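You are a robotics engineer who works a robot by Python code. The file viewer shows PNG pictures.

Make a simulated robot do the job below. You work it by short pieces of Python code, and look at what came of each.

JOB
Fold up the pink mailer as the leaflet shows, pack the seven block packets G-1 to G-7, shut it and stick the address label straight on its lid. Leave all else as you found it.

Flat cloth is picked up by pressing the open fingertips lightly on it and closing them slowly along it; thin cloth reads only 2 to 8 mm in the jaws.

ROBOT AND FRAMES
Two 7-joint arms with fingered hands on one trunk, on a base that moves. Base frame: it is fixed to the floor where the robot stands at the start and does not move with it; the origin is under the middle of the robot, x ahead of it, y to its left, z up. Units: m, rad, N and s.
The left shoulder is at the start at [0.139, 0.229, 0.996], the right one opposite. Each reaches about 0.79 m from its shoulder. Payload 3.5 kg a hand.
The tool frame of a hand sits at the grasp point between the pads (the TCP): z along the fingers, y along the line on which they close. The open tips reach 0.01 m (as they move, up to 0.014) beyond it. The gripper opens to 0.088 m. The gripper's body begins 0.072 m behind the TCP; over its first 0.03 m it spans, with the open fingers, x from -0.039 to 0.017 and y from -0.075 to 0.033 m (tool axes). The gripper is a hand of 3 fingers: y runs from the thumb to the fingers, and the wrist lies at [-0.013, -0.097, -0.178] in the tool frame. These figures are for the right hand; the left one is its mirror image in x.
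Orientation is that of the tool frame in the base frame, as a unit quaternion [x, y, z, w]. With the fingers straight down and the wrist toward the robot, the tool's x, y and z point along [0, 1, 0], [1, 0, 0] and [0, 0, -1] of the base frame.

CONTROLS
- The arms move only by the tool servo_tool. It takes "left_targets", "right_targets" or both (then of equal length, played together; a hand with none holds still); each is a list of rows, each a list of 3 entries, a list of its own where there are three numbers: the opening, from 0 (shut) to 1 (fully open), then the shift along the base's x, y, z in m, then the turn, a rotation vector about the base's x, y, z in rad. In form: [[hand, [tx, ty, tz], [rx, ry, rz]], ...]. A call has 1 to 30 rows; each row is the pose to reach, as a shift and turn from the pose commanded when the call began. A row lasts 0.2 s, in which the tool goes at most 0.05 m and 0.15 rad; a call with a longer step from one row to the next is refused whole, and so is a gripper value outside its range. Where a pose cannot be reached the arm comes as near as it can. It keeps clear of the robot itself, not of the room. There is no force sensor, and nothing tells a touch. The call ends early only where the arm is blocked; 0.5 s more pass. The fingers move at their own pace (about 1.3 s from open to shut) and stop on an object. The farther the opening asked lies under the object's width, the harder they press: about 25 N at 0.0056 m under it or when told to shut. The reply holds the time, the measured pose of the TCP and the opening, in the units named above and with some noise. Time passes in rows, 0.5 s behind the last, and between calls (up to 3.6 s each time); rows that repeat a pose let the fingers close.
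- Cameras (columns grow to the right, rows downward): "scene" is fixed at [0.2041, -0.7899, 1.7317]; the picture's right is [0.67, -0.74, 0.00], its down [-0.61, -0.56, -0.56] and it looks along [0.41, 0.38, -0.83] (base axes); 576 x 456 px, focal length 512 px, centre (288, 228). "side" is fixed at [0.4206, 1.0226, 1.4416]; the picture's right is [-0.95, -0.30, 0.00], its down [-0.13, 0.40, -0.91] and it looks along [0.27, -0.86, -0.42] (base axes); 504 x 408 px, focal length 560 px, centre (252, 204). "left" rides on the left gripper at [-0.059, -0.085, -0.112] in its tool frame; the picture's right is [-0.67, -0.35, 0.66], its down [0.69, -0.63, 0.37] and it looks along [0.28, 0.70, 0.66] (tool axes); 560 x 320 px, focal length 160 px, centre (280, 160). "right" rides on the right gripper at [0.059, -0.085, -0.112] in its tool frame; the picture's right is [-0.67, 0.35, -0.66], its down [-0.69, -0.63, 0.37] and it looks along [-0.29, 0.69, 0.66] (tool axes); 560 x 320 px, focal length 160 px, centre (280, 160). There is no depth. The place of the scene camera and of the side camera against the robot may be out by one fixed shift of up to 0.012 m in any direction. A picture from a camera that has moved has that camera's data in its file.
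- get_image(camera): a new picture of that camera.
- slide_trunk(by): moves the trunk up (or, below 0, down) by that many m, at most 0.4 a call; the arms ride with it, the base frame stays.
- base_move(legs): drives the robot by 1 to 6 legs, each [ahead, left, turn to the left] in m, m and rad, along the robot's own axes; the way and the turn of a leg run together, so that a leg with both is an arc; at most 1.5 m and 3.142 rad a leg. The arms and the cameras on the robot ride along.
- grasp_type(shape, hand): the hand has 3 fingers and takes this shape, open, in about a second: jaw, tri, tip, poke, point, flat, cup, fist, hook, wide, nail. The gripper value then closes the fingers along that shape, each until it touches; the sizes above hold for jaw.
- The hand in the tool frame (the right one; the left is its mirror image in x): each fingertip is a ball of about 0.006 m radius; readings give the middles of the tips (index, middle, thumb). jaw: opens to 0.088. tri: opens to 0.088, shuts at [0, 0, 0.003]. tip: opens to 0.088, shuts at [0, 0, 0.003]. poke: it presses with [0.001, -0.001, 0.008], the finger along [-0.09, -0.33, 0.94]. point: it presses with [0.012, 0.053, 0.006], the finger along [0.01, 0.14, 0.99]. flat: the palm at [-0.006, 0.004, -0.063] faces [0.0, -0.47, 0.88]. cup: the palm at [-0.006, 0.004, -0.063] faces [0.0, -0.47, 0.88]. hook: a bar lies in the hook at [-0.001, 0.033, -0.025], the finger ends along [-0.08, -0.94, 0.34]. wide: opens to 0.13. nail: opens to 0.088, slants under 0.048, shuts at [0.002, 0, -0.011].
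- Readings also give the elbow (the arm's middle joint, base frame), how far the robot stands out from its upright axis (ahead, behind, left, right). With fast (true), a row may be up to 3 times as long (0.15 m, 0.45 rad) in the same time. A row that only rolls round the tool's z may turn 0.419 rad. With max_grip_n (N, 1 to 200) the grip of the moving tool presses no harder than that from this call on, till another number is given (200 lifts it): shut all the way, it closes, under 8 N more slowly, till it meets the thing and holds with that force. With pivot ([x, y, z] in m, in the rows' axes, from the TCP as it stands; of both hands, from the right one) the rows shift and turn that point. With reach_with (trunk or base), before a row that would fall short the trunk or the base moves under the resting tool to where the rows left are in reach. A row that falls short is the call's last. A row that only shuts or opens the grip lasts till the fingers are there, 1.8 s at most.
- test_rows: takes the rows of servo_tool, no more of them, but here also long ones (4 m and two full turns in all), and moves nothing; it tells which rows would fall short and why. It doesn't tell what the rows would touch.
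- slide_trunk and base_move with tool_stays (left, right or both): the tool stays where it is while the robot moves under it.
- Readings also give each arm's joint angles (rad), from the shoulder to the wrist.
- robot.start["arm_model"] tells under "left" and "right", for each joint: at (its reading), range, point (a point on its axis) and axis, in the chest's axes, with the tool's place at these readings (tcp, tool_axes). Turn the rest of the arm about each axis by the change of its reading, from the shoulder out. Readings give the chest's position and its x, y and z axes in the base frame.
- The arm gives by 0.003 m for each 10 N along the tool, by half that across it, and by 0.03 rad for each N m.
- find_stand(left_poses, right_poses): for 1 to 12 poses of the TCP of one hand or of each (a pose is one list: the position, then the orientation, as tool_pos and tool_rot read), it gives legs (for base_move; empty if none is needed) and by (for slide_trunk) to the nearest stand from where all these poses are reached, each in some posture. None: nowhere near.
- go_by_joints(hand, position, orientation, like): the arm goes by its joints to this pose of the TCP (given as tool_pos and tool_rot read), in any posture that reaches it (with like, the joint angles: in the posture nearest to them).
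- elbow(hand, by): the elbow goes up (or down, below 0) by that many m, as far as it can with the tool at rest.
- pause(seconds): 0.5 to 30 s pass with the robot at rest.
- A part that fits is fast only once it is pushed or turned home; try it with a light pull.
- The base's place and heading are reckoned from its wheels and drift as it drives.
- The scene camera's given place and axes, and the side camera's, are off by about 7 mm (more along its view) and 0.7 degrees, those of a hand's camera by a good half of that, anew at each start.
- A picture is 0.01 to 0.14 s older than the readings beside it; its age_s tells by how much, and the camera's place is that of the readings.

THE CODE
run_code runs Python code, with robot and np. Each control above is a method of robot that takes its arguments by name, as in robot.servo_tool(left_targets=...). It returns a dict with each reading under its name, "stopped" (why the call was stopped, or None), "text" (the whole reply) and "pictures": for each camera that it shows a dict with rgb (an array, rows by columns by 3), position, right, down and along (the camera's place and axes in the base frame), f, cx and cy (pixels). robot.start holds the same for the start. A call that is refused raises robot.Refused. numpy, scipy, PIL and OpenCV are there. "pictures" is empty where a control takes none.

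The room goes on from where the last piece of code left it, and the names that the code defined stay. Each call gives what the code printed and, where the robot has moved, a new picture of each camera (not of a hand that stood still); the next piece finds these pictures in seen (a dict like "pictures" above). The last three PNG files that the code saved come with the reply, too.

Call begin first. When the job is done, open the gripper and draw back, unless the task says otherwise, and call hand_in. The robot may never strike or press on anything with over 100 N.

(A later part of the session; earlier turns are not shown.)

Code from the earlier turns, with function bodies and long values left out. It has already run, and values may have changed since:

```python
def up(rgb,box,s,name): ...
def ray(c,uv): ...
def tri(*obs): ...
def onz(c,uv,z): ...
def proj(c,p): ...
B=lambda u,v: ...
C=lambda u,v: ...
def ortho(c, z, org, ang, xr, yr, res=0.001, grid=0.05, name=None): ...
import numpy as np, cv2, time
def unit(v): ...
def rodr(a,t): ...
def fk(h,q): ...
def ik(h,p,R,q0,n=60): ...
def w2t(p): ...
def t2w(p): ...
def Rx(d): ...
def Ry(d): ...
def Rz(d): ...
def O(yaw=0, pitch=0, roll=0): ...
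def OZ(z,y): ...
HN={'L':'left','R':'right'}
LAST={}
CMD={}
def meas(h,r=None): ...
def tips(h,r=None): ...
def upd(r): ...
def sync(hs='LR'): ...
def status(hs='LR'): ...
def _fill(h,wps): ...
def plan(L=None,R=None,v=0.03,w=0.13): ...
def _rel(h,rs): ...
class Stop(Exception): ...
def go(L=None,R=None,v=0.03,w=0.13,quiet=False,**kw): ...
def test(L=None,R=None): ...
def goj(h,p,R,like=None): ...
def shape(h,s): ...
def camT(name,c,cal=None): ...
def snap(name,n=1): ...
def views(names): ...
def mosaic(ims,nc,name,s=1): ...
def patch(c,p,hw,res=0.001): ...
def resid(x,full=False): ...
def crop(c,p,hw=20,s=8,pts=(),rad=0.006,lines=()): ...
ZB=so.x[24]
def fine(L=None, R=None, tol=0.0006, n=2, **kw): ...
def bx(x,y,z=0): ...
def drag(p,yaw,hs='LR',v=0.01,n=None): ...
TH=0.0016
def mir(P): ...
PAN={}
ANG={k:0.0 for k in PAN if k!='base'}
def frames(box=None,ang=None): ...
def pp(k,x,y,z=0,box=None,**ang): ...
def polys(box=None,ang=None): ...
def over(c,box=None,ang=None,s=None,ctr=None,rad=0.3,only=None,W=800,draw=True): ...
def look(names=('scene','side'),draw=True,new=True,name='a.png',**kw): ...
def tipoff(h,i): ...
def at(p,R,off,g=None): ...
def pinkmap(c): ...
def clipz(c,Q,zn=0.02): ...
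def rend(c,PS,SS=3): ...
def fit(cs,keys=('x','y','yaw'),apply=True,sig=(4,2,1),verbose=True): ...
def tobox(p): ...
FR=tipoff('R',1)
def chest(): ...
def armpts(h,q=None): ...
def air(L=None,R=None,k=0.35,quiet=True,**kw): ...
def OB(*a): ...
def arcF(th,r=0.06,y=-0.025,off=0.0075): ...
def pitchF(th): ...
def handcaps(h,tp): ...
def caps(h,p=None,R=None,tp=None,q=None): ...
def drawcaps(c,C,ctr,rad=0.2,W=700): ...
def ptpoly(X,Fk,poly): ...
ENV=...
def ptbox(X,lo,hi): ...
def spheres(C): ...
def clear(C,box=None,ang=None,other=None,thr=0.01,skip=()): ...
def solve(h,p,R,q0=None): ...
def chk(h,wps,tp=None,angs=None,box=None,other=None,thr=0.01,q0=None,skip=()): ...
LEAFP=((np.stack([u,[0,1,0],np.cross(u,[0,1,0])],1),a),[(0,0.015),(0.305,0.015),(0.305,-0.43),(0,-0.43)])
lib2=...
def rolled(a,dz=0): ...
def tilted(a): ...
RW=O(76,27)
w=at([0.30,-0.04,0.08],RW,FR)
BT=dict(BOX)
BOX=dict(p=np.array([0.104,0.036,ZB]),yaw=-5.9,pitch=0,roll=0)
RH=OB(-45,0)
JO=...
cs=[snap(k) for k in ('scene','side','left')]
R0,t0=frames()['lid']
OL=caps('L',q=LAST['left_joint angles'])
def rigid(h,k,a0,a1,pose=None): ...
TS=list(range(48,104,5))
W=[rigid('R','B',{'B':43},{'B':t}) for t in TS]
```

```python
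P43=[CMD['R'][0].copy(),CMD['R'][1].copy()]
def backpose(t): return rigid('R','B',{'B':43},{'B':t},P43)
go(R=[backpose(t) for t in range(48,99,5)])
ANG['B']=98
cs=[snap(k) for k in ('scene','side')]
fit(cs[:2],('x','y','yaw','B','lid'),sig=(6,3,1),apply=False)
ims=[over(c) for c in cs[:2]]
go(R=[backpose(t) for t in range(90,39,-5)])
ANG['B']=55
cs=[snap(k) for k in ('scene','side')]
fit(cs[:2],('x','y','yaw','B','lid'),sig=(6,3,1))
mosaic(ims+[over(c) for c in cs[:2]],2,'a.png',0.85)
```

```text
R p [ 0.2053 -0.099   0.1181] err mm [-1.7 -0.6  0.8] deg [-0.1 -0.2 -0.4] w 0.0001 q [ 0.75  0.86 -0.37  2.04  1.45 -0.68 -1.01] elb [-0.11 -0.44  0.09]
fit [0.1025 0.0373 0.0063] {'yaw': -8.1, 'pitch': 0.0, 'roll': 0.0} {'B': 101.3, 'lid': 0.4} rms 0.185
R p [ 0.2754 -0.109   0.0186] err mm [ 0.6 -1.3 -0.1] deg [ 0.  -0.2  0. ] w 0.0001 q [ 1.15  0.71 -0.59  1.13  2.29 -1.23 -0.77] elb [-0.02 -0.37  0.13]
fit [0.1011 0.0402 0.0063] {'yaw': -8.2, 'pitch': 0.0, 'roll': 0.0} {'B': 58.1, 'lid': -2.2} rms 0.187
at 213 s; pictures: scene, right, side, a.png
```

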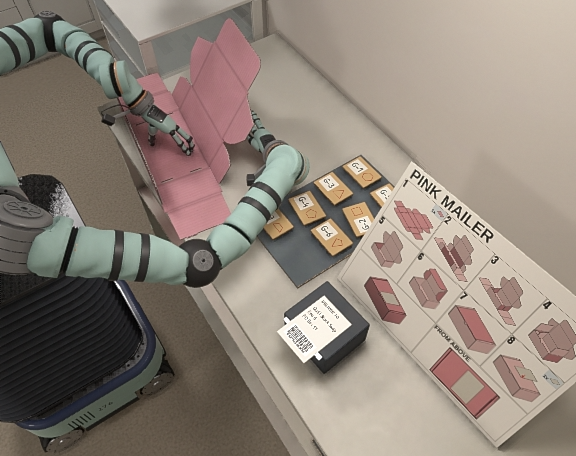

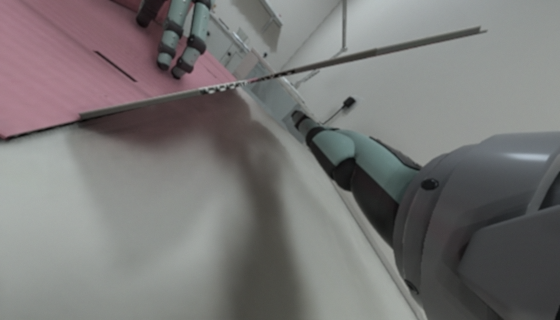

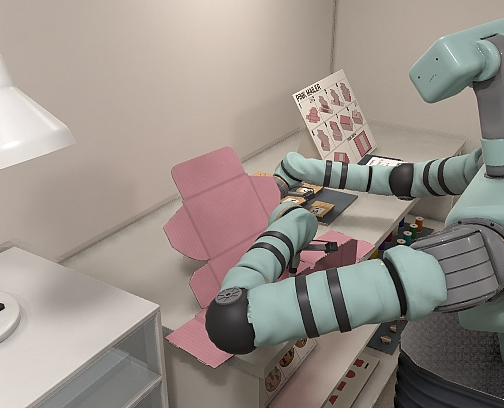

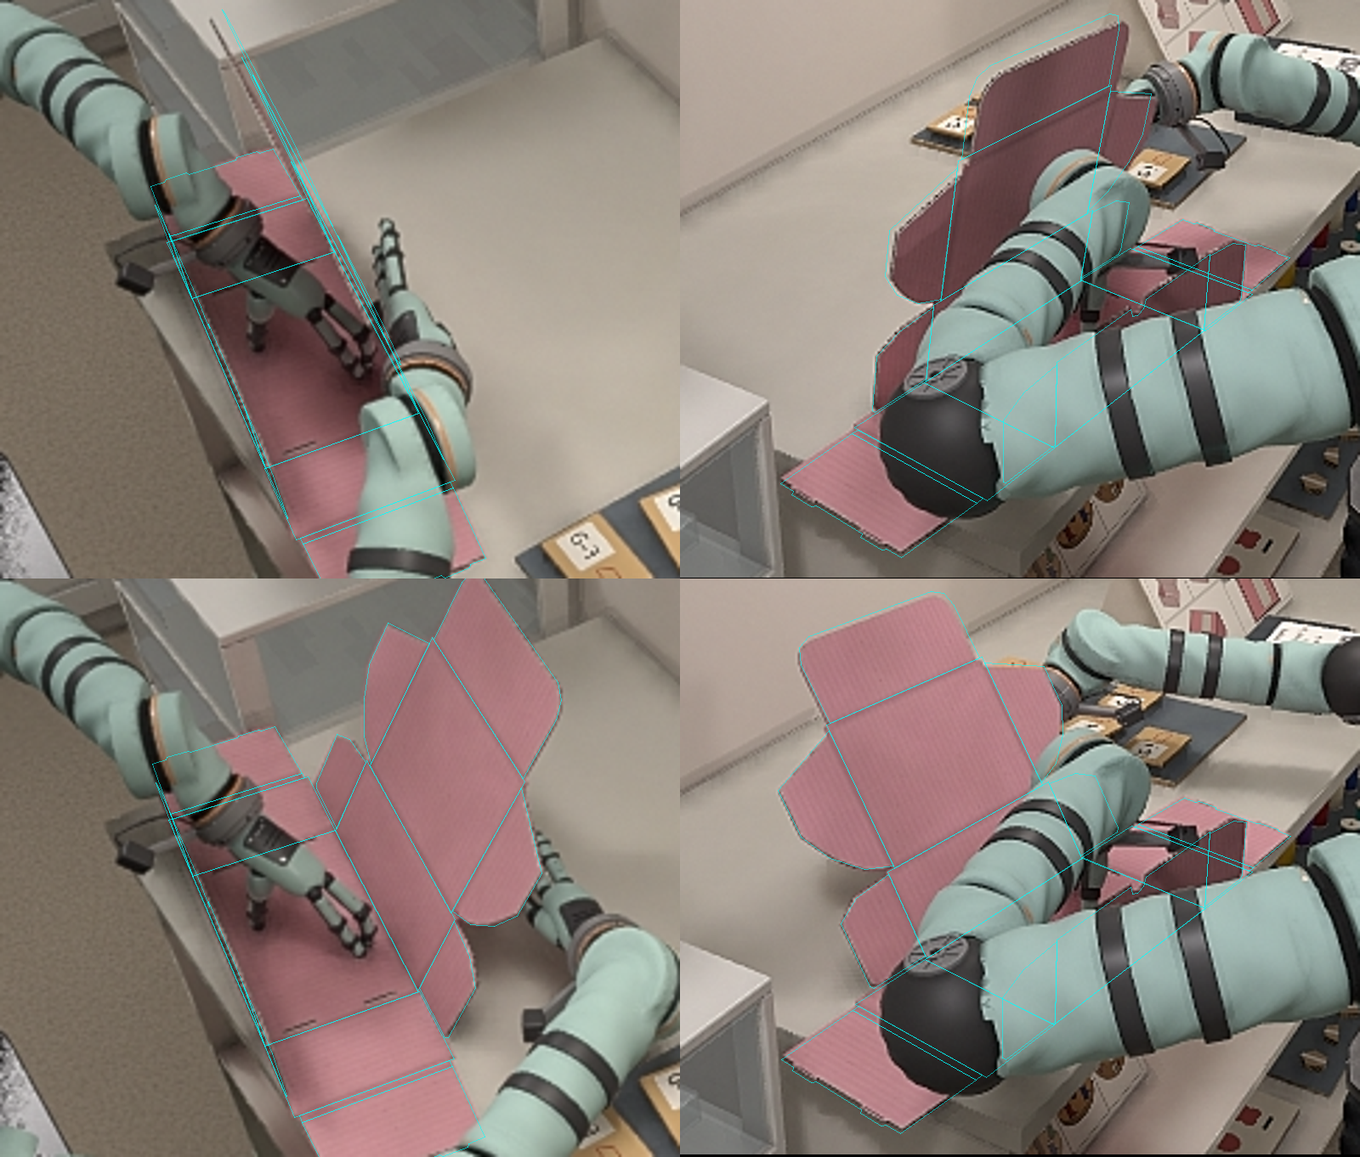

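```python
ANG['lid']=0;ANG['B']=57
RH=OB(-15,0,-15);pH=bx(-0.003,0.203,0.008)
qL,e=solve('L',pH,RH);OL=caps('L',pH,RH,JO['L'],qL);print(qL,e,tobox(pH+np.array(JO['L'])@RH.T),pH+np.array(JO['L'])@RH.T)
for t in (57,90,110,120,133,138): print(t,clear(OL,ang={'B':t},thr=0.03))
TS=list(range(55,136,10))
W=[backpose(t) for t in TS]
chk('R',W,angs=[{'B':t} for t in TS],other=OL,thr=0.03)
test(R=W);
```

```text
[ 0.9258  1.5268 -0.8543  2.0801  1.5724 -0.7661  0.7323] 8.097234400281544e-06 [[ 0.0429  0.1852  0.0074]
 [ 0.0475  0.1982  0.0026]
 [-0.0514  0.2157  0.007 ]] [[0.17   0.2174 0.0136]
 [0.1763 0.2296 0.0089]
 [0.081  0.261  0.0133]]
57 eBL/tip0 25, SL/tip1 -2, TL/tip1 -3, IL/tip1 -2, table/tip1 -2
90 eBL/tip0 22, SL/tip1 -2, TL/tip1 -3, IL/tip1 -2, table/tip1 -2
110 eBL/f0 14, SL/tip1 -2, TL/tip1 -3, IL/tip1 -2, table/tip1 -2
120 eBL/tip0 11, SL/tip1 -2, TL/tip1 -3, IL/tip1 -2, table/tip1 -2
133 eBL/tip0 8, SL/tip1 -2, TL/tip1 -3, IL/tip1 -2, WL/cam 29, table/tip1 -2
138 eBL/tip0 7, SL/tip1 -2, TL/tip1 -3, IL/tip1 -2, WL/cam 22, table/tip1 -2
0  [ 1.1  0.8 -0.5  1.4  2.1 -1.  -0.8] lid/tip2 -1, WR/palm -5
1  [ 1.   0.8 -0.5  1.6  2.  -0.9 -0.9] lid/tip2 -1, WR/palm -5
2  [ 0.9  0.9 -0.5  1.7  1.8 -0.8 -0.9] lid/tip2 -1, WR/palm -5
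3  [ 0.9  0.9 -0.5  1.9  1.7 -0.7 -1. ] lid/tip2 -1, WR/palm -5
4  [ 0.8  0.9 -0.4  2.   1.5 -0.7 -1. ] lid/tip2 -1, WR/palm -5
5  [ 0.7  0.9 -0.4  2.1  1.4 -0.6 -1.1] lid/tip2 -1, WR/palm -5
6  [ 0.6  0.9 -0.4  2.2  1.2 -0.5 -1.2] lid/tip2 -1, WR/palm -5
7  [ 0.5  0.8 -0.4  2.3  1.1 -0.4 -1.4] lid/tip2 -1, WR/palm -5
8  [ 0.5  0.8 -0.4  2.3  1.  -0.2 -1.6] lid/tip2 -1, IR/cam 20, WR/palm -5, table/cam 21
every row is in reach
right fingertips at the last pose, as now bent (base frame): [[0.635, -0.009, 0.899], [0.637, -0.002, 0.918], [0.62, -0.041, 0.871]]
at 213 s; pictures: scene, side
```

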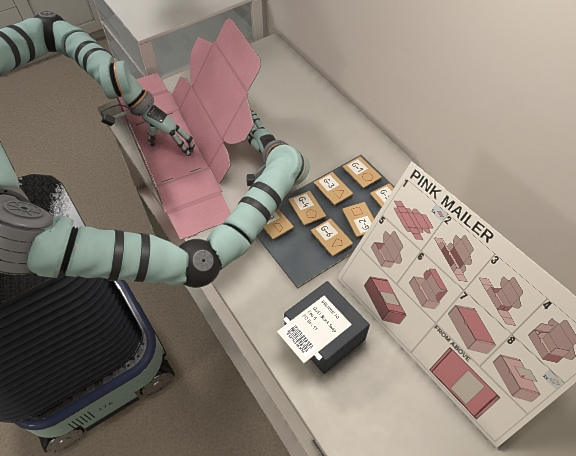

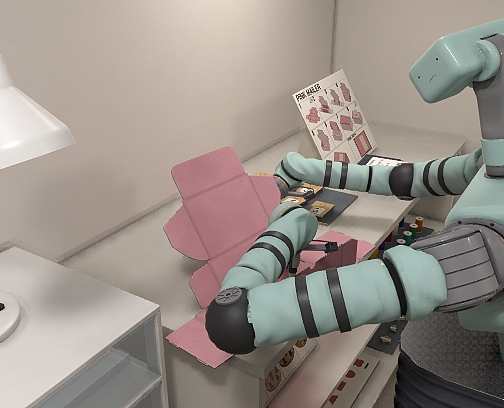

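```python
go(L=(CMD['L'][0]+[0,0,0.012],),v=0.006,quiet=True)
RH=OB(-5,0,-15)
W=[(bx(-0.01,0.0,0.11),OB(-40,0)),(bx(-0.003,0.207,0.11),RH),(bx(-0.003,0.207,0.03),RH)]
chk('L',W,JO['L'],thr=0.02)
air(L=W[:2]);fit([snap('scene'),snap('side')],('x','y','yaw','B'),sig=(2,1))
air(L=(bx(-0.003,0.207,0.03),RH),quiet=False)
go(L=(bx(-0.003,0.207,0.005),RH),v=0.008);print(tobox(tips('L')))
```

```text
0  [ 1.5  1.  -1.   2.2  1.6 -1.4  1.1] 
1  [ 1.1  1.7 -0.7  2.2  1.7 -1.   1. ] 
2  [ 0.9  1.6 -0.8  2.2  1.4 -0.8  1.1] IL/tip1 19
fit [0.1013 0.04   0.0063] {'yaw': -8.2, 'pitch': 0.0, 'roll': 0.0} {'B': 56.9} rms 0.184
L p [0.1287 0.2457 0.0348] err mm [ 0.9  0.4 -1.5] deg [ 0.3  0.  -0.4] w 0.0828 q [ 0.97  1.59 -0.86  2.17  1.42 -0.83  1.09] elb [-0.16  0.51  0.27]
L p [0.1283 0.2441 0.0184] err mm [ 0.5 -1.3  7.1] deg [-0.  -0.9  0.3] w 0.0817 q [ 0.92  1.56 -0.87  2.16  1.32 -0.78  1.12] elb [-0.16  0.52  0.26]
[[ 0.0472  0.197   0.0114]
 [ 0.0478  0.2089  0.0087]
 [-0.0523  0.2089  0.0105]]
at 219 s; pictures: scene, left, side
```

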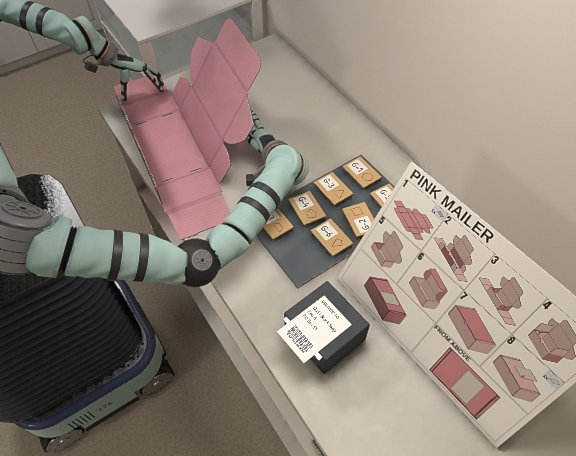

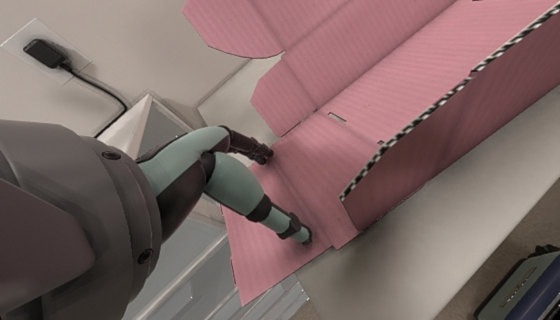

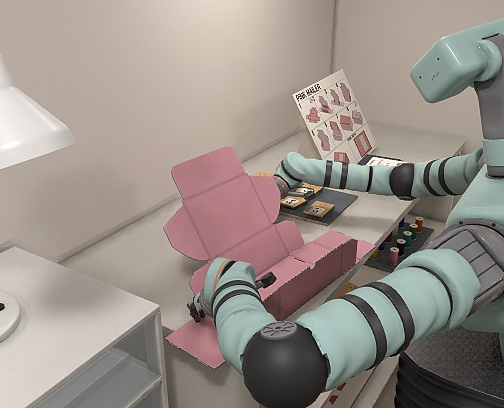

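```python
go(L=(CMD['L'][0]+[0,0,0.001],),quiet=True)
go(R=[backpose(t) for t in range(50,101,5)])
ANG['B']=102
fit([snap(k) for k in ('scene','side','left')],('x','y','yaw','B'),sig=(4,2,1),apply=False)
go(R=[backpose(t) for t in range(104,121,4)])
ANG['B']=122
cs=[snap(k) for k in ('scene','side','left')]
b,a=fit(cs,('x','y','yaw','B','lid'),sig=(4,2,1),apply=False)
mosaic([over(c,b,a) for c in cs[:2]],2,'a.png')
```

```text
R p [ 0.2026 -0.0982  0.1193] err mm [-0.5 -0.7  0.1] deg [-0.2 -0.2 -0.4] w 0.0001 q [ 0.75  0.88 -0.38  2.06  1.42 -0.64 -1.02] elb [-0.11 -0.44  0.09]
fit [0.0691 0.0602 0.0063] {'yaw': -18.9, 'pitch': 0.0, 'roll': 0.0} {'B': 76.3} rms 0.173
R p [ 0.1602 -0.0921  0.1288] err mm [-1.6 -0.6 -1. ] deg [-0.2 -0.1 -0.4] w 0.0806 q [ 0.56  0.83 -0.35  2.23  1.14 -0.49 -1.25] elb [-0.16 -0.44  0.05]
fit [0.0643 0.0528 0.0063] {'yaw': -18.4, 'pitch': 0.0, 'roll': 0.0} {'B': 98.3, 'lid': 10.8} rms 0.432
at 225 s; pictures: scene, right, side, a.png
```

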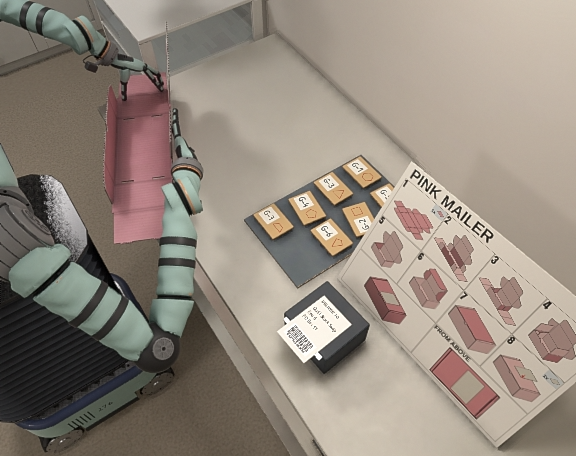

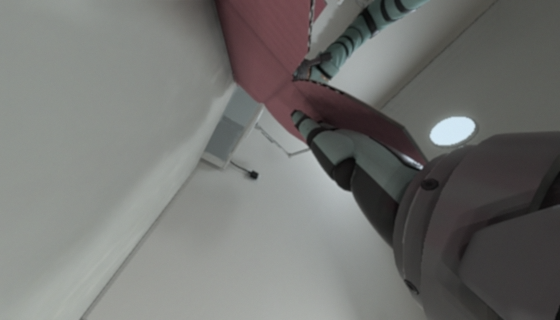

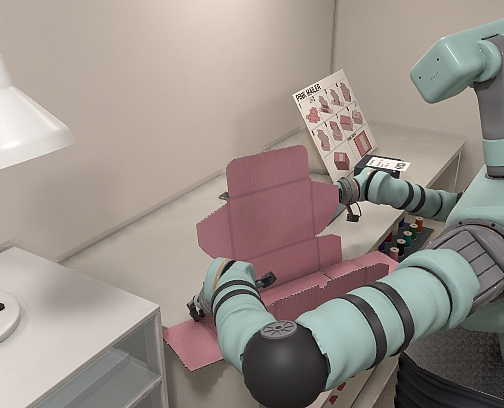

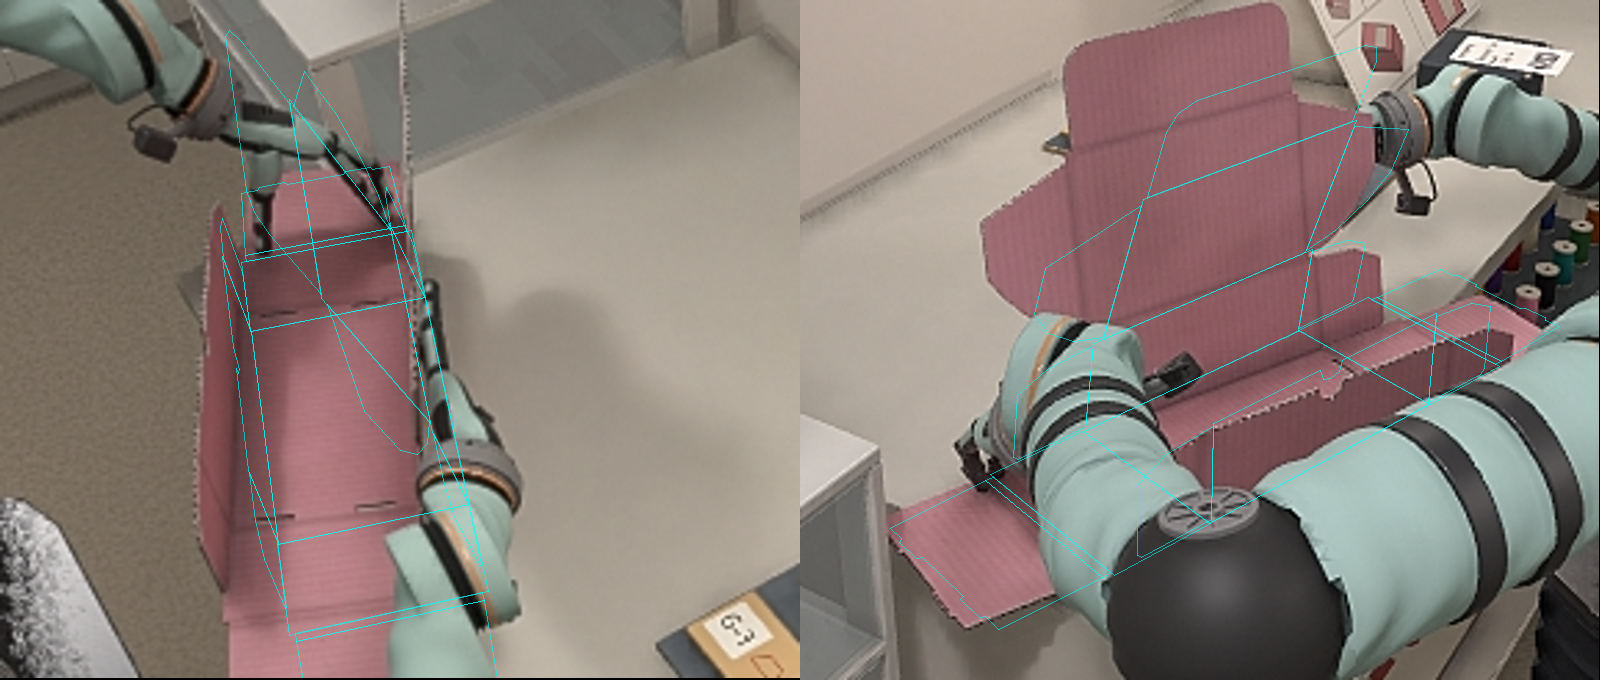

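```python
BOX['p']=np.array([0.04,0.062,ZB]);BOX['yaw']=-28;ANG['B']=85;ANG['lid']=0
fit(cs,('x','y','yaw','B'),sig=(8,4,2,1))
b,a=fit(cs,('x','y','z','yaw','pitch','roll','B','F','lid'),sig=(2,1),apply=False)
print(polys()['base'],polys()['IL'][[1,10]]);print(tobox(tips('L')),LAST['left_fingertips']);status()
mosaic([over(c) for c in cs[:2]],2,'a.png')
```

```text
fit [0.0487 0.073  0.0063] {'yaw': -24.9, 'pitch': 0.0, 'roll': 0.0} {'B': 81.2} rms 0.182
fit [0.0484 0.0727 0.0081] {'yaw': -24.7, 'pitch': 1.7, 'roll': 0.2} {'B': 82.3, 'F': 90.3, 'lid': 0.8} rms 0.163
[[-0.0615  0.0007  0.0063]
 [ 0.0646 -0.0578  0.0063]
 [ 0.159   0.1453  0.0063]
 [ 0.0329  0.2039  0.0063]] [[0.11   0.3544 0.0063]
 [0.2243 0.3013 0.0063]]
[[ 0.0522  0.1955  0.0117]
 [ 0.0493  0.2083  0.0078]
 [-0.0473  0.1779  0.0105]] [[-0.0042, 0.05, 0.0027], [0.0094, 0.0498, 0.0032], [-0.0012, -0.051, 0.0012]]
L p [0.1308 0.2443 0.0186] err mm [ 3.  -1.   6.3] deg [-0.  -1.1  0.2] w 0.0828 q [ 0.92  1.56 -0.87  2.16  1.32 -0.78  1.12] elb [-0.16  0.52  0.26]
R p [ 0.1602 -0.0921  0.1288] err mm [-1.6 -0.6 -1. ] deg [-0.2 -0.1 -0.4] w 0.0806 q [ 0.56  0.83 -0.35  2.23  1.14 -0.49 -1.25] elb [-0.16 -0.44  0.05]
at 225 s; pictures: a.png
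```

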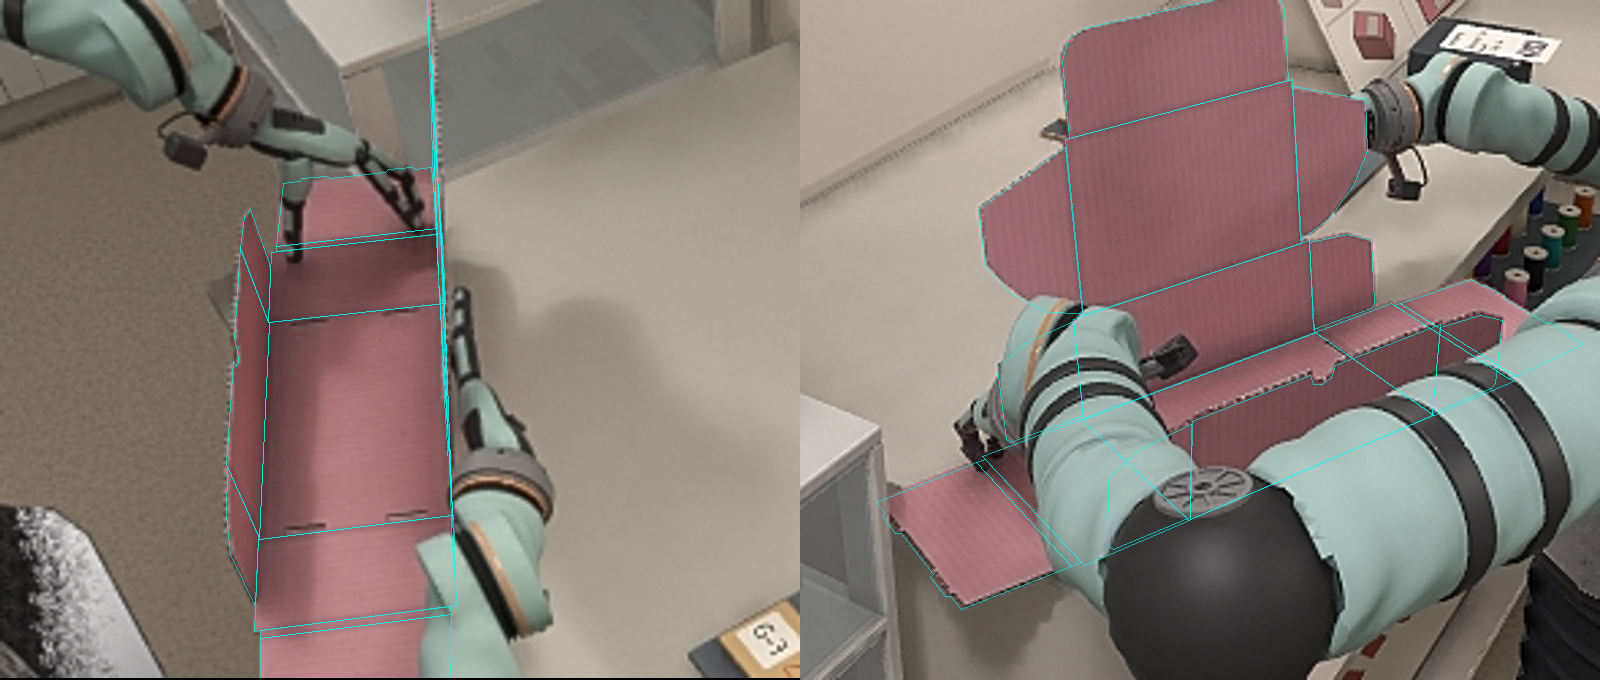

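```python
B_old=dict(p=np.array([0.1011,0.0402,ZB]),yaw=-8.2,pitch=0,roll=0)
P0=[CMD['R'][0].copy(),CMD['R'][1].copy()]
TS=list(range(76,45,-5))
W=[rigid('R','B',{'B':81},{'B':t},P0) for t in TS]
chk('R',W[::3],angs=[{'B':max(t,57)} for t in TS[::3]],thr=0.02)
go(R=W[:6])
ANG['B']=58;fit([snap(k) for k in ('scene','side')],('x','y','yaw','B'),sig=(4,2,1))
tp=CMD['R'][0]+CMD['R'][1]@FR;print(tp,tobox(tp))
W=[at(tp+[0.01,-0.08,0.02],CMD['R'][1],FR),at(bx(0.16,-0.23,0.14),OB(95,0),FR),at(bx(0.04,-0.22,0.12),OB(90,-5),FR),at(bx(0.04,-0.10,0.04),OB(90,-5),FR),at(bx(0.066,-0.09,0.014),OB(90,-5),FR)]
chk('R',W,thr=0.025,other=caps('L'));test(R=W);
```

```text
0  [ 0.6  0.9 -0.4  2.2  1.2 -0.4 -1.3] lid/f0 -6, WR/f0 -4
1  [ 0.7  0.9 -0.5  2.   1.5 -0.4 -1.3] lid/f0 -6, WR/f0 -4, table/cam 17
2  [ 0.7  0.9 -0.5  1.9  1.9 -0.4 -1.4] table/cam -5
R p [ 0.2035 -0.1105  0.0627] err mm [-1.9  1.3  0.6] deg [-0.1 -0.  -0.2] w 0.0806 q [ 0.65  0.88 -0.45  1.94  1.71 -0.42 -1.34] elb [-0.14 -0.45  0.08]
fit [0.0473 0.0718 0.0063] {'yaw': -25.0, 'pitch': 0.0, 'roll': 0.0} {'B': 56.5} rms 0.182
[ 0.1872 -0.0445  0.1204] [ 0.1759 -0.0464  0.1141]
0  [ 0.6  1.  -0.2  1.8  2.2 -0.6 -1.6] table/cam 22
1  [ 0.8  1.8 -0.4  2.1  2.5 -1.1 -0.4] 
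2 IKerr 40 [ 0.3  2.4 -0.1  2.5  2.8 -0.6 -0.7] 
3 IKerr 39 [-0.6  2.5  0.6  2.4  2.8  0.  -1.1] 
4 IKerr 42 [-0.8  2.5  0.7  2.3  2.8  0.  -1.1] base/tip1 7, B/tip1 4, eBR/tip1 11, SR/tip0 18, table/tip1 9
right hand would fall short: row 3, 4 (row 3: joint 4 at its end (1 is at the shoulder); short by 0.03 m and 0.035 rad; another posture of the arm reaches the last pose; with reach_with the robot looks for a place from which the rows are in reach)
right fingertips at the last pose, as now bent (base frame): [[0.595, -0.02, 0.801], [0.615, -0.026, 0.796], [0.556, -0.028, 0.823]]
at 226 s; pictures: scene, right, side
```

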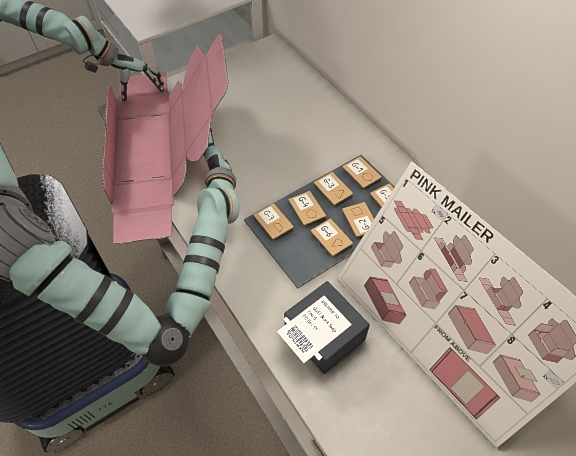

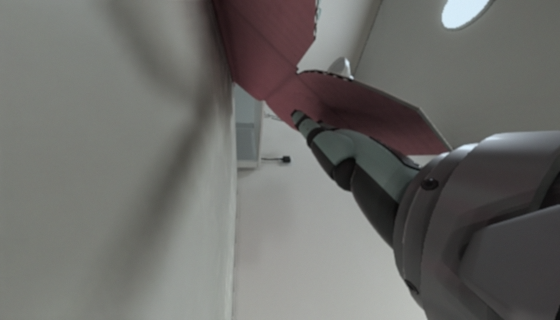

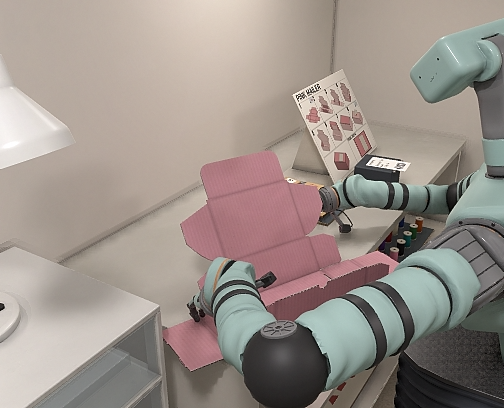

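```python
GUARD={'on':True}
def envclear(h,p,R,q):
    X,r,n=spheres(caps(h,p,R,None,q));out=(1,'')
    keep=np.array([not m.startswith('tip') for m in n])
    D={k:ptbox(X,lo,hi)-r for k,(lo,hi) in ENV.items()};D['leaflet']=ptpoly(X,*LEAFP)-r
    for k,d in D.items():
        if k in GUARD.get('skip',()): continue
        d=np.where(keep,d,d+0.009 if k=='table' else d+0.003);i=d.argmin()
        if d[i]<out[0]: out=(d[i],k+'/'+n[i])
    return out
def guard(rows):
    for h,rs in rows.items():
        q=LAST[HN[h]+'_joint angles'];d0=envclear(h,CMD[h][0],CMD[h][1],q)[0]
        for i,(p,R,g) in enumerate(rs):
            q,e=solve(h,p,R,q);d,w=envclear(h,p,R,q)
            if d<min(0.002,d0-0.001): raise Stop('guard %s row %d %s %.1f mm'%(h,i,w,d*1000))
src=lib2[lib2.index('def go(L'):lib2.index('def test(')].replace("    i=0\n","    i=0\n    if GUARD['on']: guard(rows)\n",1)
exec(src)
tp=CMD['R'][0]+CMD['R'][1]@FR
go(R=[at(tp+[0.012,-0.03,0.004],CMD['R'][1],FR),at(tp+[0.01,-0.09,0.02],CMD['R'][1],FR),at(bx(0.16,-0.23,0.14),OB(95,0),FR)])
go(L=(CMD['L'][0]+[0,0,0.02],),v=0.006,quiet=True)
r=upd(robot.slide_trunk(by=0.10));sync();print(armpts('R')[1]);status()
fit([snap(k) for k in ('scene','side')],('x','y','yaw','B'),sig=(2,1))
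W=[at(bx(0.04,-0.22,0.14),OB(95,-5),FR),at(bx(0.04,-0.10,0.04),OB(95,-5),FR),at(bx(0.066,-0.09,0.014),OB(95,-5),FR)]
chk('R',W,thr=0.025,other=caps('L'));test(R=W);
```

```text
R p [ 0.0552 -0.2872  0.1315] err mm [-1.3 -2.4  1.4] deg [-0.  -0.   0.3] w 0.0806 q [ 0.69  1.85 -0.35  2.13  2.53 -1.1  -0.44] elb [-0.21 -0.53  0.33]
[-0.3092 -0.2437  0.3686]
L p [0.1293 0.2461 0.1305] err mm [0. 0. 0.] deg [0. 0. 0.] w 0.0822 q [ 0.86  1.38 -0.84  1.98  1.47 -0.92  0.98] elb [-0.18  0.51  0.34]
R p [ 0.0575 -0.2848  0.2282] err mm [0. 0. 0.] deg [0. 0. 0.] w 0.0806 q [ 0.74  1.52 -0.44  1.98  2.37 -1.35 -0.25] elb [-0.21 -0.53  0.37]
fit [0.0451 0.0701 0.0063] {'yaw': -24.0, 'pitch': 0.0, 'roll': 0.0} {'B': 56.1} rms 0.145
0  [ 0.5  1.5 -0.5  2.4  1.9 -1.1  0. ] 
1  [ 0.7  0.9 -0.9  2.1  1.4 -1.3  0.3] 
2  [ 0.7  0.9 -0.9  2.   1.4 -1.2  0.1] base/tip1 7, B/tip1 4, eBR/tip1 10, SR/tip0 17, table/tip1 9
every row is in reach
right fingertips at the last pose, as now bent (base frame): [[0.593, -0.024, 0.804], [0.613, -0.027, 0.798], [0.556, -0.035, 0.825]]
at 233 s; pictures: scene, right, left, side
```

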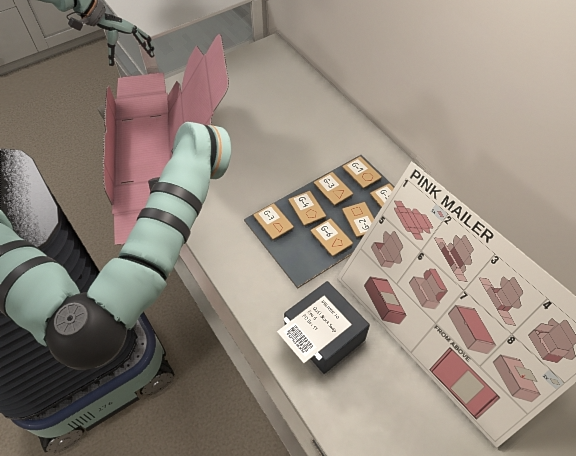

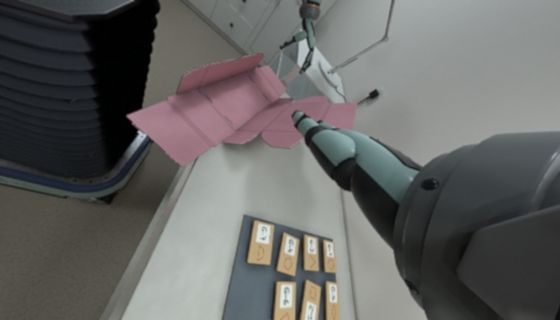

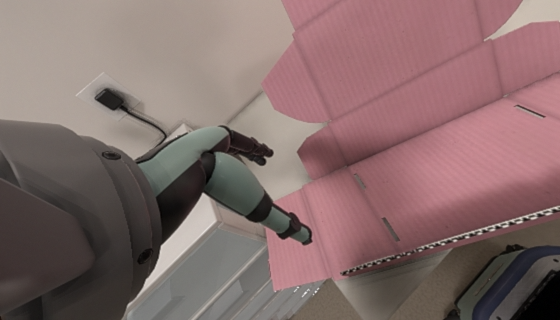

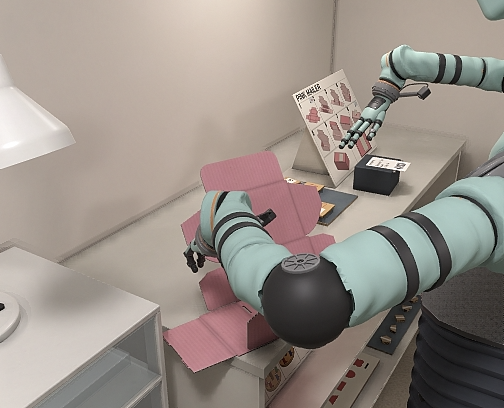

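```python
RH=OB(0,-8,-5);oM=np.array(JO['L'][1])
chk('L',[at(bx(0.04,0.144,0.008),RH,oM)],JO['L'],thr=0.02)
air(L=at(bx(0.04,0.144,0.04),RH,oM),R=W[0],k=0.6)
air(L=at(bx(0.04,0.144,0.025),RH,oM),R=W[1],k=0.5)
go(L=at(bx(0.04,0.144,0.006),RH,oM),R=W[2],v=0.008);print(tobox(tips('L')),tobox(tips('R')))
c=bx(0.04,0.144,0);P0=[CMD['R'][0].copy(),CMD['R'][1].copy()];b0=dict(BOX)
def sw(a): return (c+Rz(a)@(P0[0]+Rz(b0['yaw'])@np.array([0.004,0,0])-c),Rz(a*0.3)@P0[1])
tp0=P0[0]+P0[1]@FR+Rz(b0['yaw'])@np.array([0.004,0,0])
def sw(a): return at(c+Rz(a)@(tp0-c),Rz(a*0.8)@P0[1],FR)
go(R=[sw(a) for a in np.arange(0,12.1,2)])
BOX['p']=c+Rz(12)@(b0['p']-c);BOX['yaw']=b0['yaw']+12
cs=[snap(k) for k in ('scene','side','left')]
fit(cs,('x','y','yaw','B'),sig=(4,2,1));print(tobox(tips('L')),tobox(tips('R')))
```

```text
0  [ 0.9  1.1 -1.   1.9  1.2 -1.1  1. ] base/tip0 14, eFL/tip2 4, SL/tip1 2, table/tip1 4
L p [0.0922 0.1979 0.0235] err mm [0.2 0.4 0.5] deg [ 0.1 -0.2  0.2] w 0.0818 q [ 0.84  1.12 -1.02  1.94  1.22 -1.08  0.96] elb [-0.14  0.47  0.28]
R p [ 0.0303 -0.12    0.0134] err mm [-0.6  1.1  1.5] deg [-0.3  0.1  0. ] w 0.0806 q [ 0.71  0.88 -0.87  1.99  1.43 -1.23  0.14] elb [-0.14 -0.44  0.21]
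[[ 0.0401  0.131   0.0081]
 [ 0.0406  0.1443  0.0064]
 [-0.0597  0.1351  0.0231]] [[ 0.0468 -0.0997  0.0212]
 [ 0.065  -0.0889  0.0146]
 [ 0.0254 -0.1313  0.0428]]
R p [ 0.098  -0.1373  0.0127] err mm [ 0.7 -0.2  0.8] deg [ 0.2  0.3 -0.1] w 0.0806 q [ 0.84  0.82 -0.86  1.66  1.73 -1.27 -0.29] elb [-0.11 -0.42  0.22]
fit [0.0723 0.0528 0.0063] {'yaw': -12.6, 'pitch': 0.0, 'roll': 0.0} {'B': 50.4} rms 0.192
[[ 0.035   0.1312  0.0081]
 [ 0.0381  0.1442  0.0064]
 [-0.0621  0.155   0.0231]] [[ 0.0524 -0.0995  0.0211]
 [ 0.0715 -0.0888  0.0155]
 [ 0.0301 -0.1305  0.0427]]
at 240 s; pictures: scene, right, left, side
```

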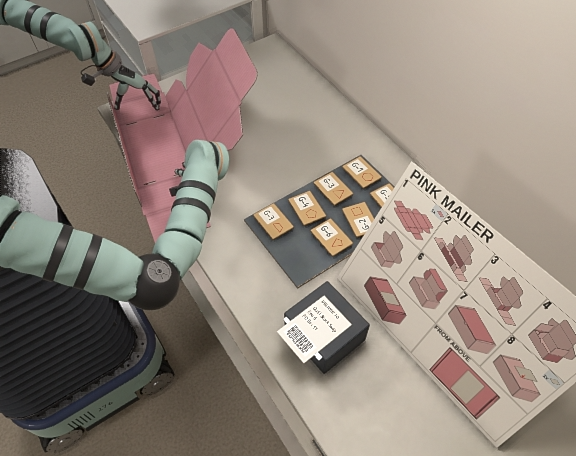

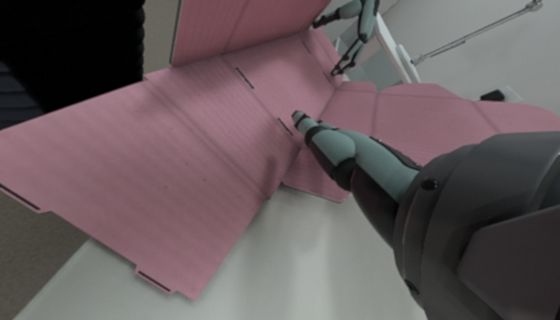

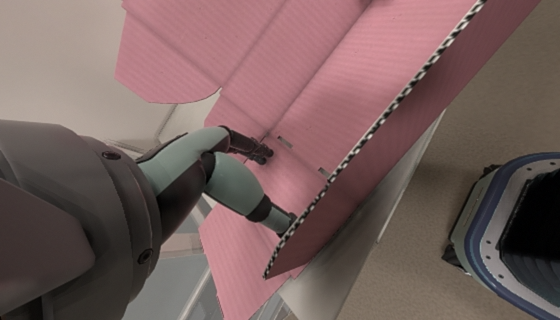

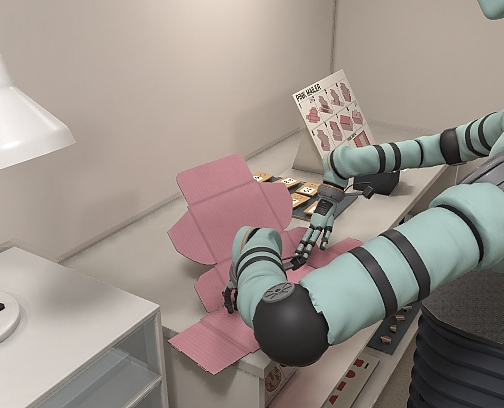

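```python
tl=CMD['L'][0]+CMD['L'][1]@oM+[0,0,0.0007]
AS=np.arange(14,26.1,2)
go(L=at(tl,Rz(8)@RH,oM),quiet=True)
go(R=[sw(a) for a in AS],L=[at(tl,Rz(a-4)@RH,oM) for a in AS])
BOX['p']=c+Rz(25)@(b0['p']-c);BOX['yaw']=b0['yaw']+25
tp=CMD['R'][0]+CMD['R'][1]@FR
go(R=at(tp+[-0.015,0,0.01],CMD['R'][1],FR),quiet=True)
cs=[snap(k) for k in ('scene','side','left')]
fit(cs,('x','y','yaw','B','F'),sig=(4,2,1));print(tobox(tips('L')),tobox(tips('R')))
mosaic([over(c) for c in cs[:2]],2,'a.png')
```

```text
L p [0.0921 0.1786 0.0246] err mm [1.2 0.1 0.9] deg [-0.2 -0.3 -0.2] w 0.0826 q [ 0.82  1.02 -1.    2.01  1.06 -1.38  1.58] elb [-0.14  0.45  0.26]
R p [ 0.1726 -0.1394  0.0134] err mm [ 0.4 -1.6  1.5] deg [0.2 0.4 0.1] w 0.0806 q [ 1.02  0.63 -0.84  1.16  1.97 -1.46 -0.69] elb [-0.06 -0.36  0.23]
fit [0.1044 0.0399 0.0063] {'yaw': 0.3, 'pitch': 0.0, 'roll': 0.0} {'B': 50.1, 'F': 90.5} rms 0.184
[[ 0.0373  0.1317  0.0099]
 [ 0.0381  0.145   0.0075]
 [-0.0617  0.1403  0.0244]] [[ 0.039  -0.0979  0.0291]
 [ 0.0573 -0.0883  0.0228]
 [ 0.0157 -0.1282  0.0507]]
at 243 s; pictures: scene, right, left, side, a.png
```

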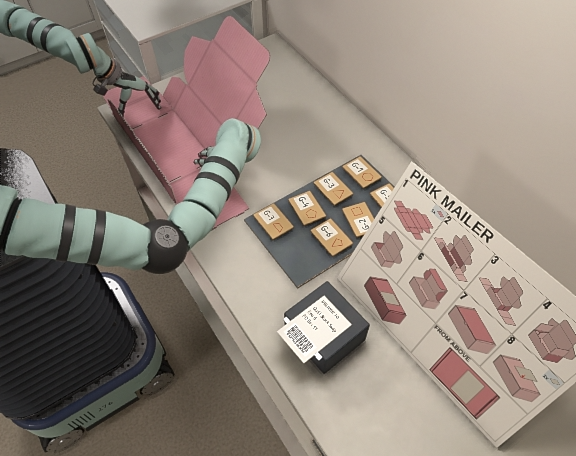

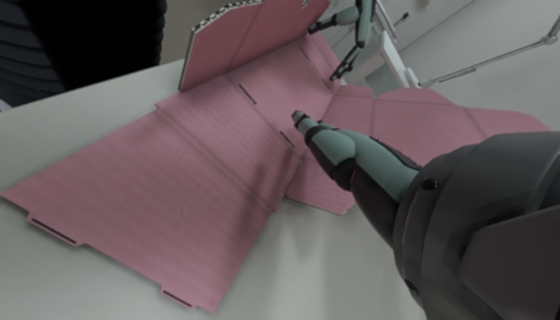

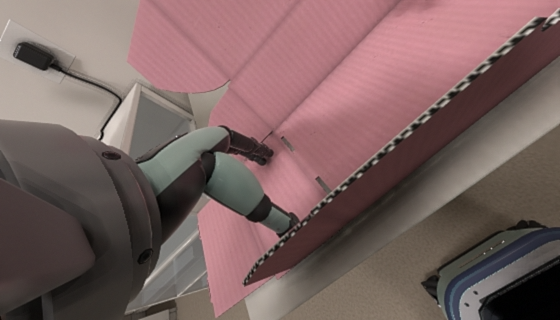

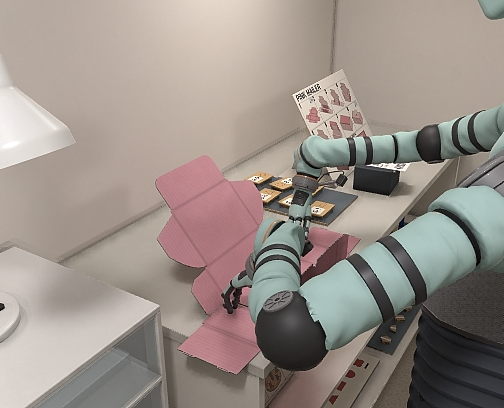

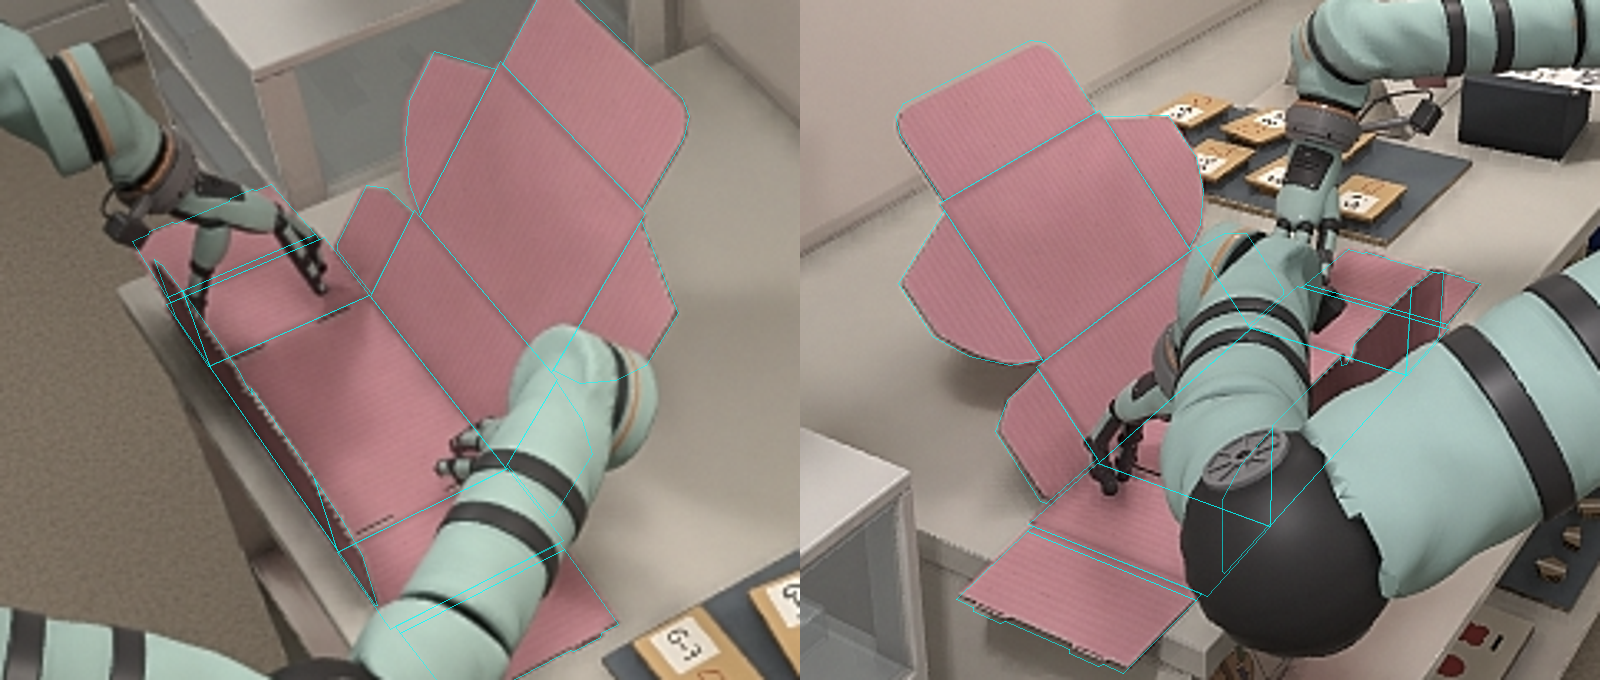

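```python
go(L=(CMD['L'][0]+[0,0,0.012],),v=0.006,quiet=True)
air(R=[at(bx(0.04,-0.2,0.10),OB(90,-5),FR),at(bx(0.10,-0.23,0.20),OB(80,5),FR)],L=[(bx(-0.0,0.16,0.11),OB(-5,0,-5)),(bx(-0.003,0.207,0.16),OB(-5,0,-15))])
r=upd(robot.slide_trunk(by=-0.10));sync();print(armpts('R')[1]);status()
fit([snap(k) for k in ('scene','side')],('x','y','yaw','B'),sig=(2,1))
FT=LAST['right_fingertips'];FR=np.array(FT[1])
def pushB(th,gap=0,yl=None,xl=0.215):
    al=np.interp(th,[50,60,90,132],[-16,-12,8,12]);ro=np.interp(th,[50,60,90],[42,38,8])
    yl=np.interp(th,[60,90],[-0.05,0.0]) if yl is None else yl
    Rl=Rx(al)@Ry(ro)@O(90,28)
    p=np.array([xl,yl,-0.05])-Rl@FR
    X,r,n=spheres(caps('R',p,Rl,FT))
    I=(np.eye(3),np.zeros(3));m=1
    for k in ('B','lid','WR','tuck','eBR'):
        d=ptpoly(np.c_[X[:,:2],np.full(len(X),-TH/2)],I,PAN[k][3])+TH/2
        s=d<r
        if s.any(): m=min(m,(-TH-(X[s,2]+np.sqrt(r[s]**2-d[s]**2))).min())
    p[2]+=m-gap
    R0,t0=frames(None,{'B':th,'lid':0})['B'];return (t0+R0@p,R0@Rl)
RH=OB(-3,2,-15);pH=bx(-0.003,0.207,0.008)
qL,e=solve('L',pH,RH);OL=caps('L',pH,RH,JO['L'],qL)
TS=[50,60,70,80,90,105,120,135]
W=[pushB(t) for t in TS]
chk('R',W,angs=[{'B':t} for t in TS],other=OL,thr=0.025)
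for t in (120,135,140): print(t,clear(OL,ang={'B':t},thr=0.03))
w0=pushB(50,0.012);tp=w0[0]+w0[1]@FR
WA=[at(tp+[0,-0.16,0.03],w0[1],FR),at(tp+[0,-0.13,0.0],w0[1],FR),w0]
chk('R',WA,thr=0.03)
test(R=WA+W);
```

```text
[-0.2654 -0.2423  0.258 ]
L p [0.0992 0.2462 0.0682] err mm [0. 0. 0.] deg [0. 0. 0.] w 0.0825 q [ 0.78  1.67 -0.58  2.33  1.39 -0.98  1.4 ] elb [-0.19  0.53  0.28]
R p [ 0.18   -0.2746  0.0851] err mm [0. 0. 0.] deg [0. 0. 0.] w 0.0806 q [ 1.02  1.2  -0.46  1.56  2.41 -1.63 -0.45] elb [-0.09 -0.48  0.2 ]
fit [0.1035 0.0384 0.0063] {'yaw': 0.7, 'pitch': 0.0, 'roll': 0.0} {'B': 50.3} rms 0.135
0  [ 1.3  0.6 -0.5  1.   2.  -1.3 -0.8] lid/tip2 24, WR/palm -0
1  [ 1.2  0.6 -0.4  1.2  1.9 -1.2 -1. ] lid/tip2 19, WR/palm -0
2  [ 1.1  0.6 -0.3  1.4  1.9 -1.1 -1.3] lid/f0 13, WR/palm -0
3  [ 1.   0.5 -0.3  1.4  1.9 -1.1 -1.7] lid/f0 16, WR/flange -0
4  [ 1.   0.4 -0.2  1.5  2.  -1.1 -2.1] lid/f0 12, WR/flange -0, table/upper 22
5  [ 0.8  0.4 -0.2  1.7  1.9 -1.1 -2.3] lid/f0 9, WR/flange -0, table/fore 19
6  [ 0.7  0.3 -0.1  1.8  1.9 -1.1 -2.5] lid/f0 5, WR/flange -0, table/fore 18
7  [ 0.6  0.3 -0.1  2.   2.  -1.2 -2.8] lid/f0 3, WR/flange -0, table/fore 20
120 eBL/tip0 23, SL/tip0 4, TL/tip2 2, IL/tip1 -2, table/tip1 -0
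135 eBL/tip0 20, SL/tip0 4, TL/tip2 2, IL/tip1 -2, WL/cam 20, table/tip1 -0
140 eBL/tip0 19, SL/tip0 4, TL/tip2 2, IL/tip1 -2, WL/cam 14, table/tip1 -0
0  [ 1.3  0.8 -0.4  0.7  2.3 -1.7 -1. ] 
1  [ 1.3  0.7 -0.4  0.8  2.2 -1.6 -1. ] 
2  [ 1.3  0.5 -0.5  0.9  2.  -1.3 -0.9] WR/palm 12
every row is in reach
right fingertips at the last pose, as now bent (base frame): [[0.665, 0.03, 0.886], [0.655, 0.043, 0.9], [0.674, -0.011, 0.871]]
at 249 s; pictures: scene, right, left, side
```

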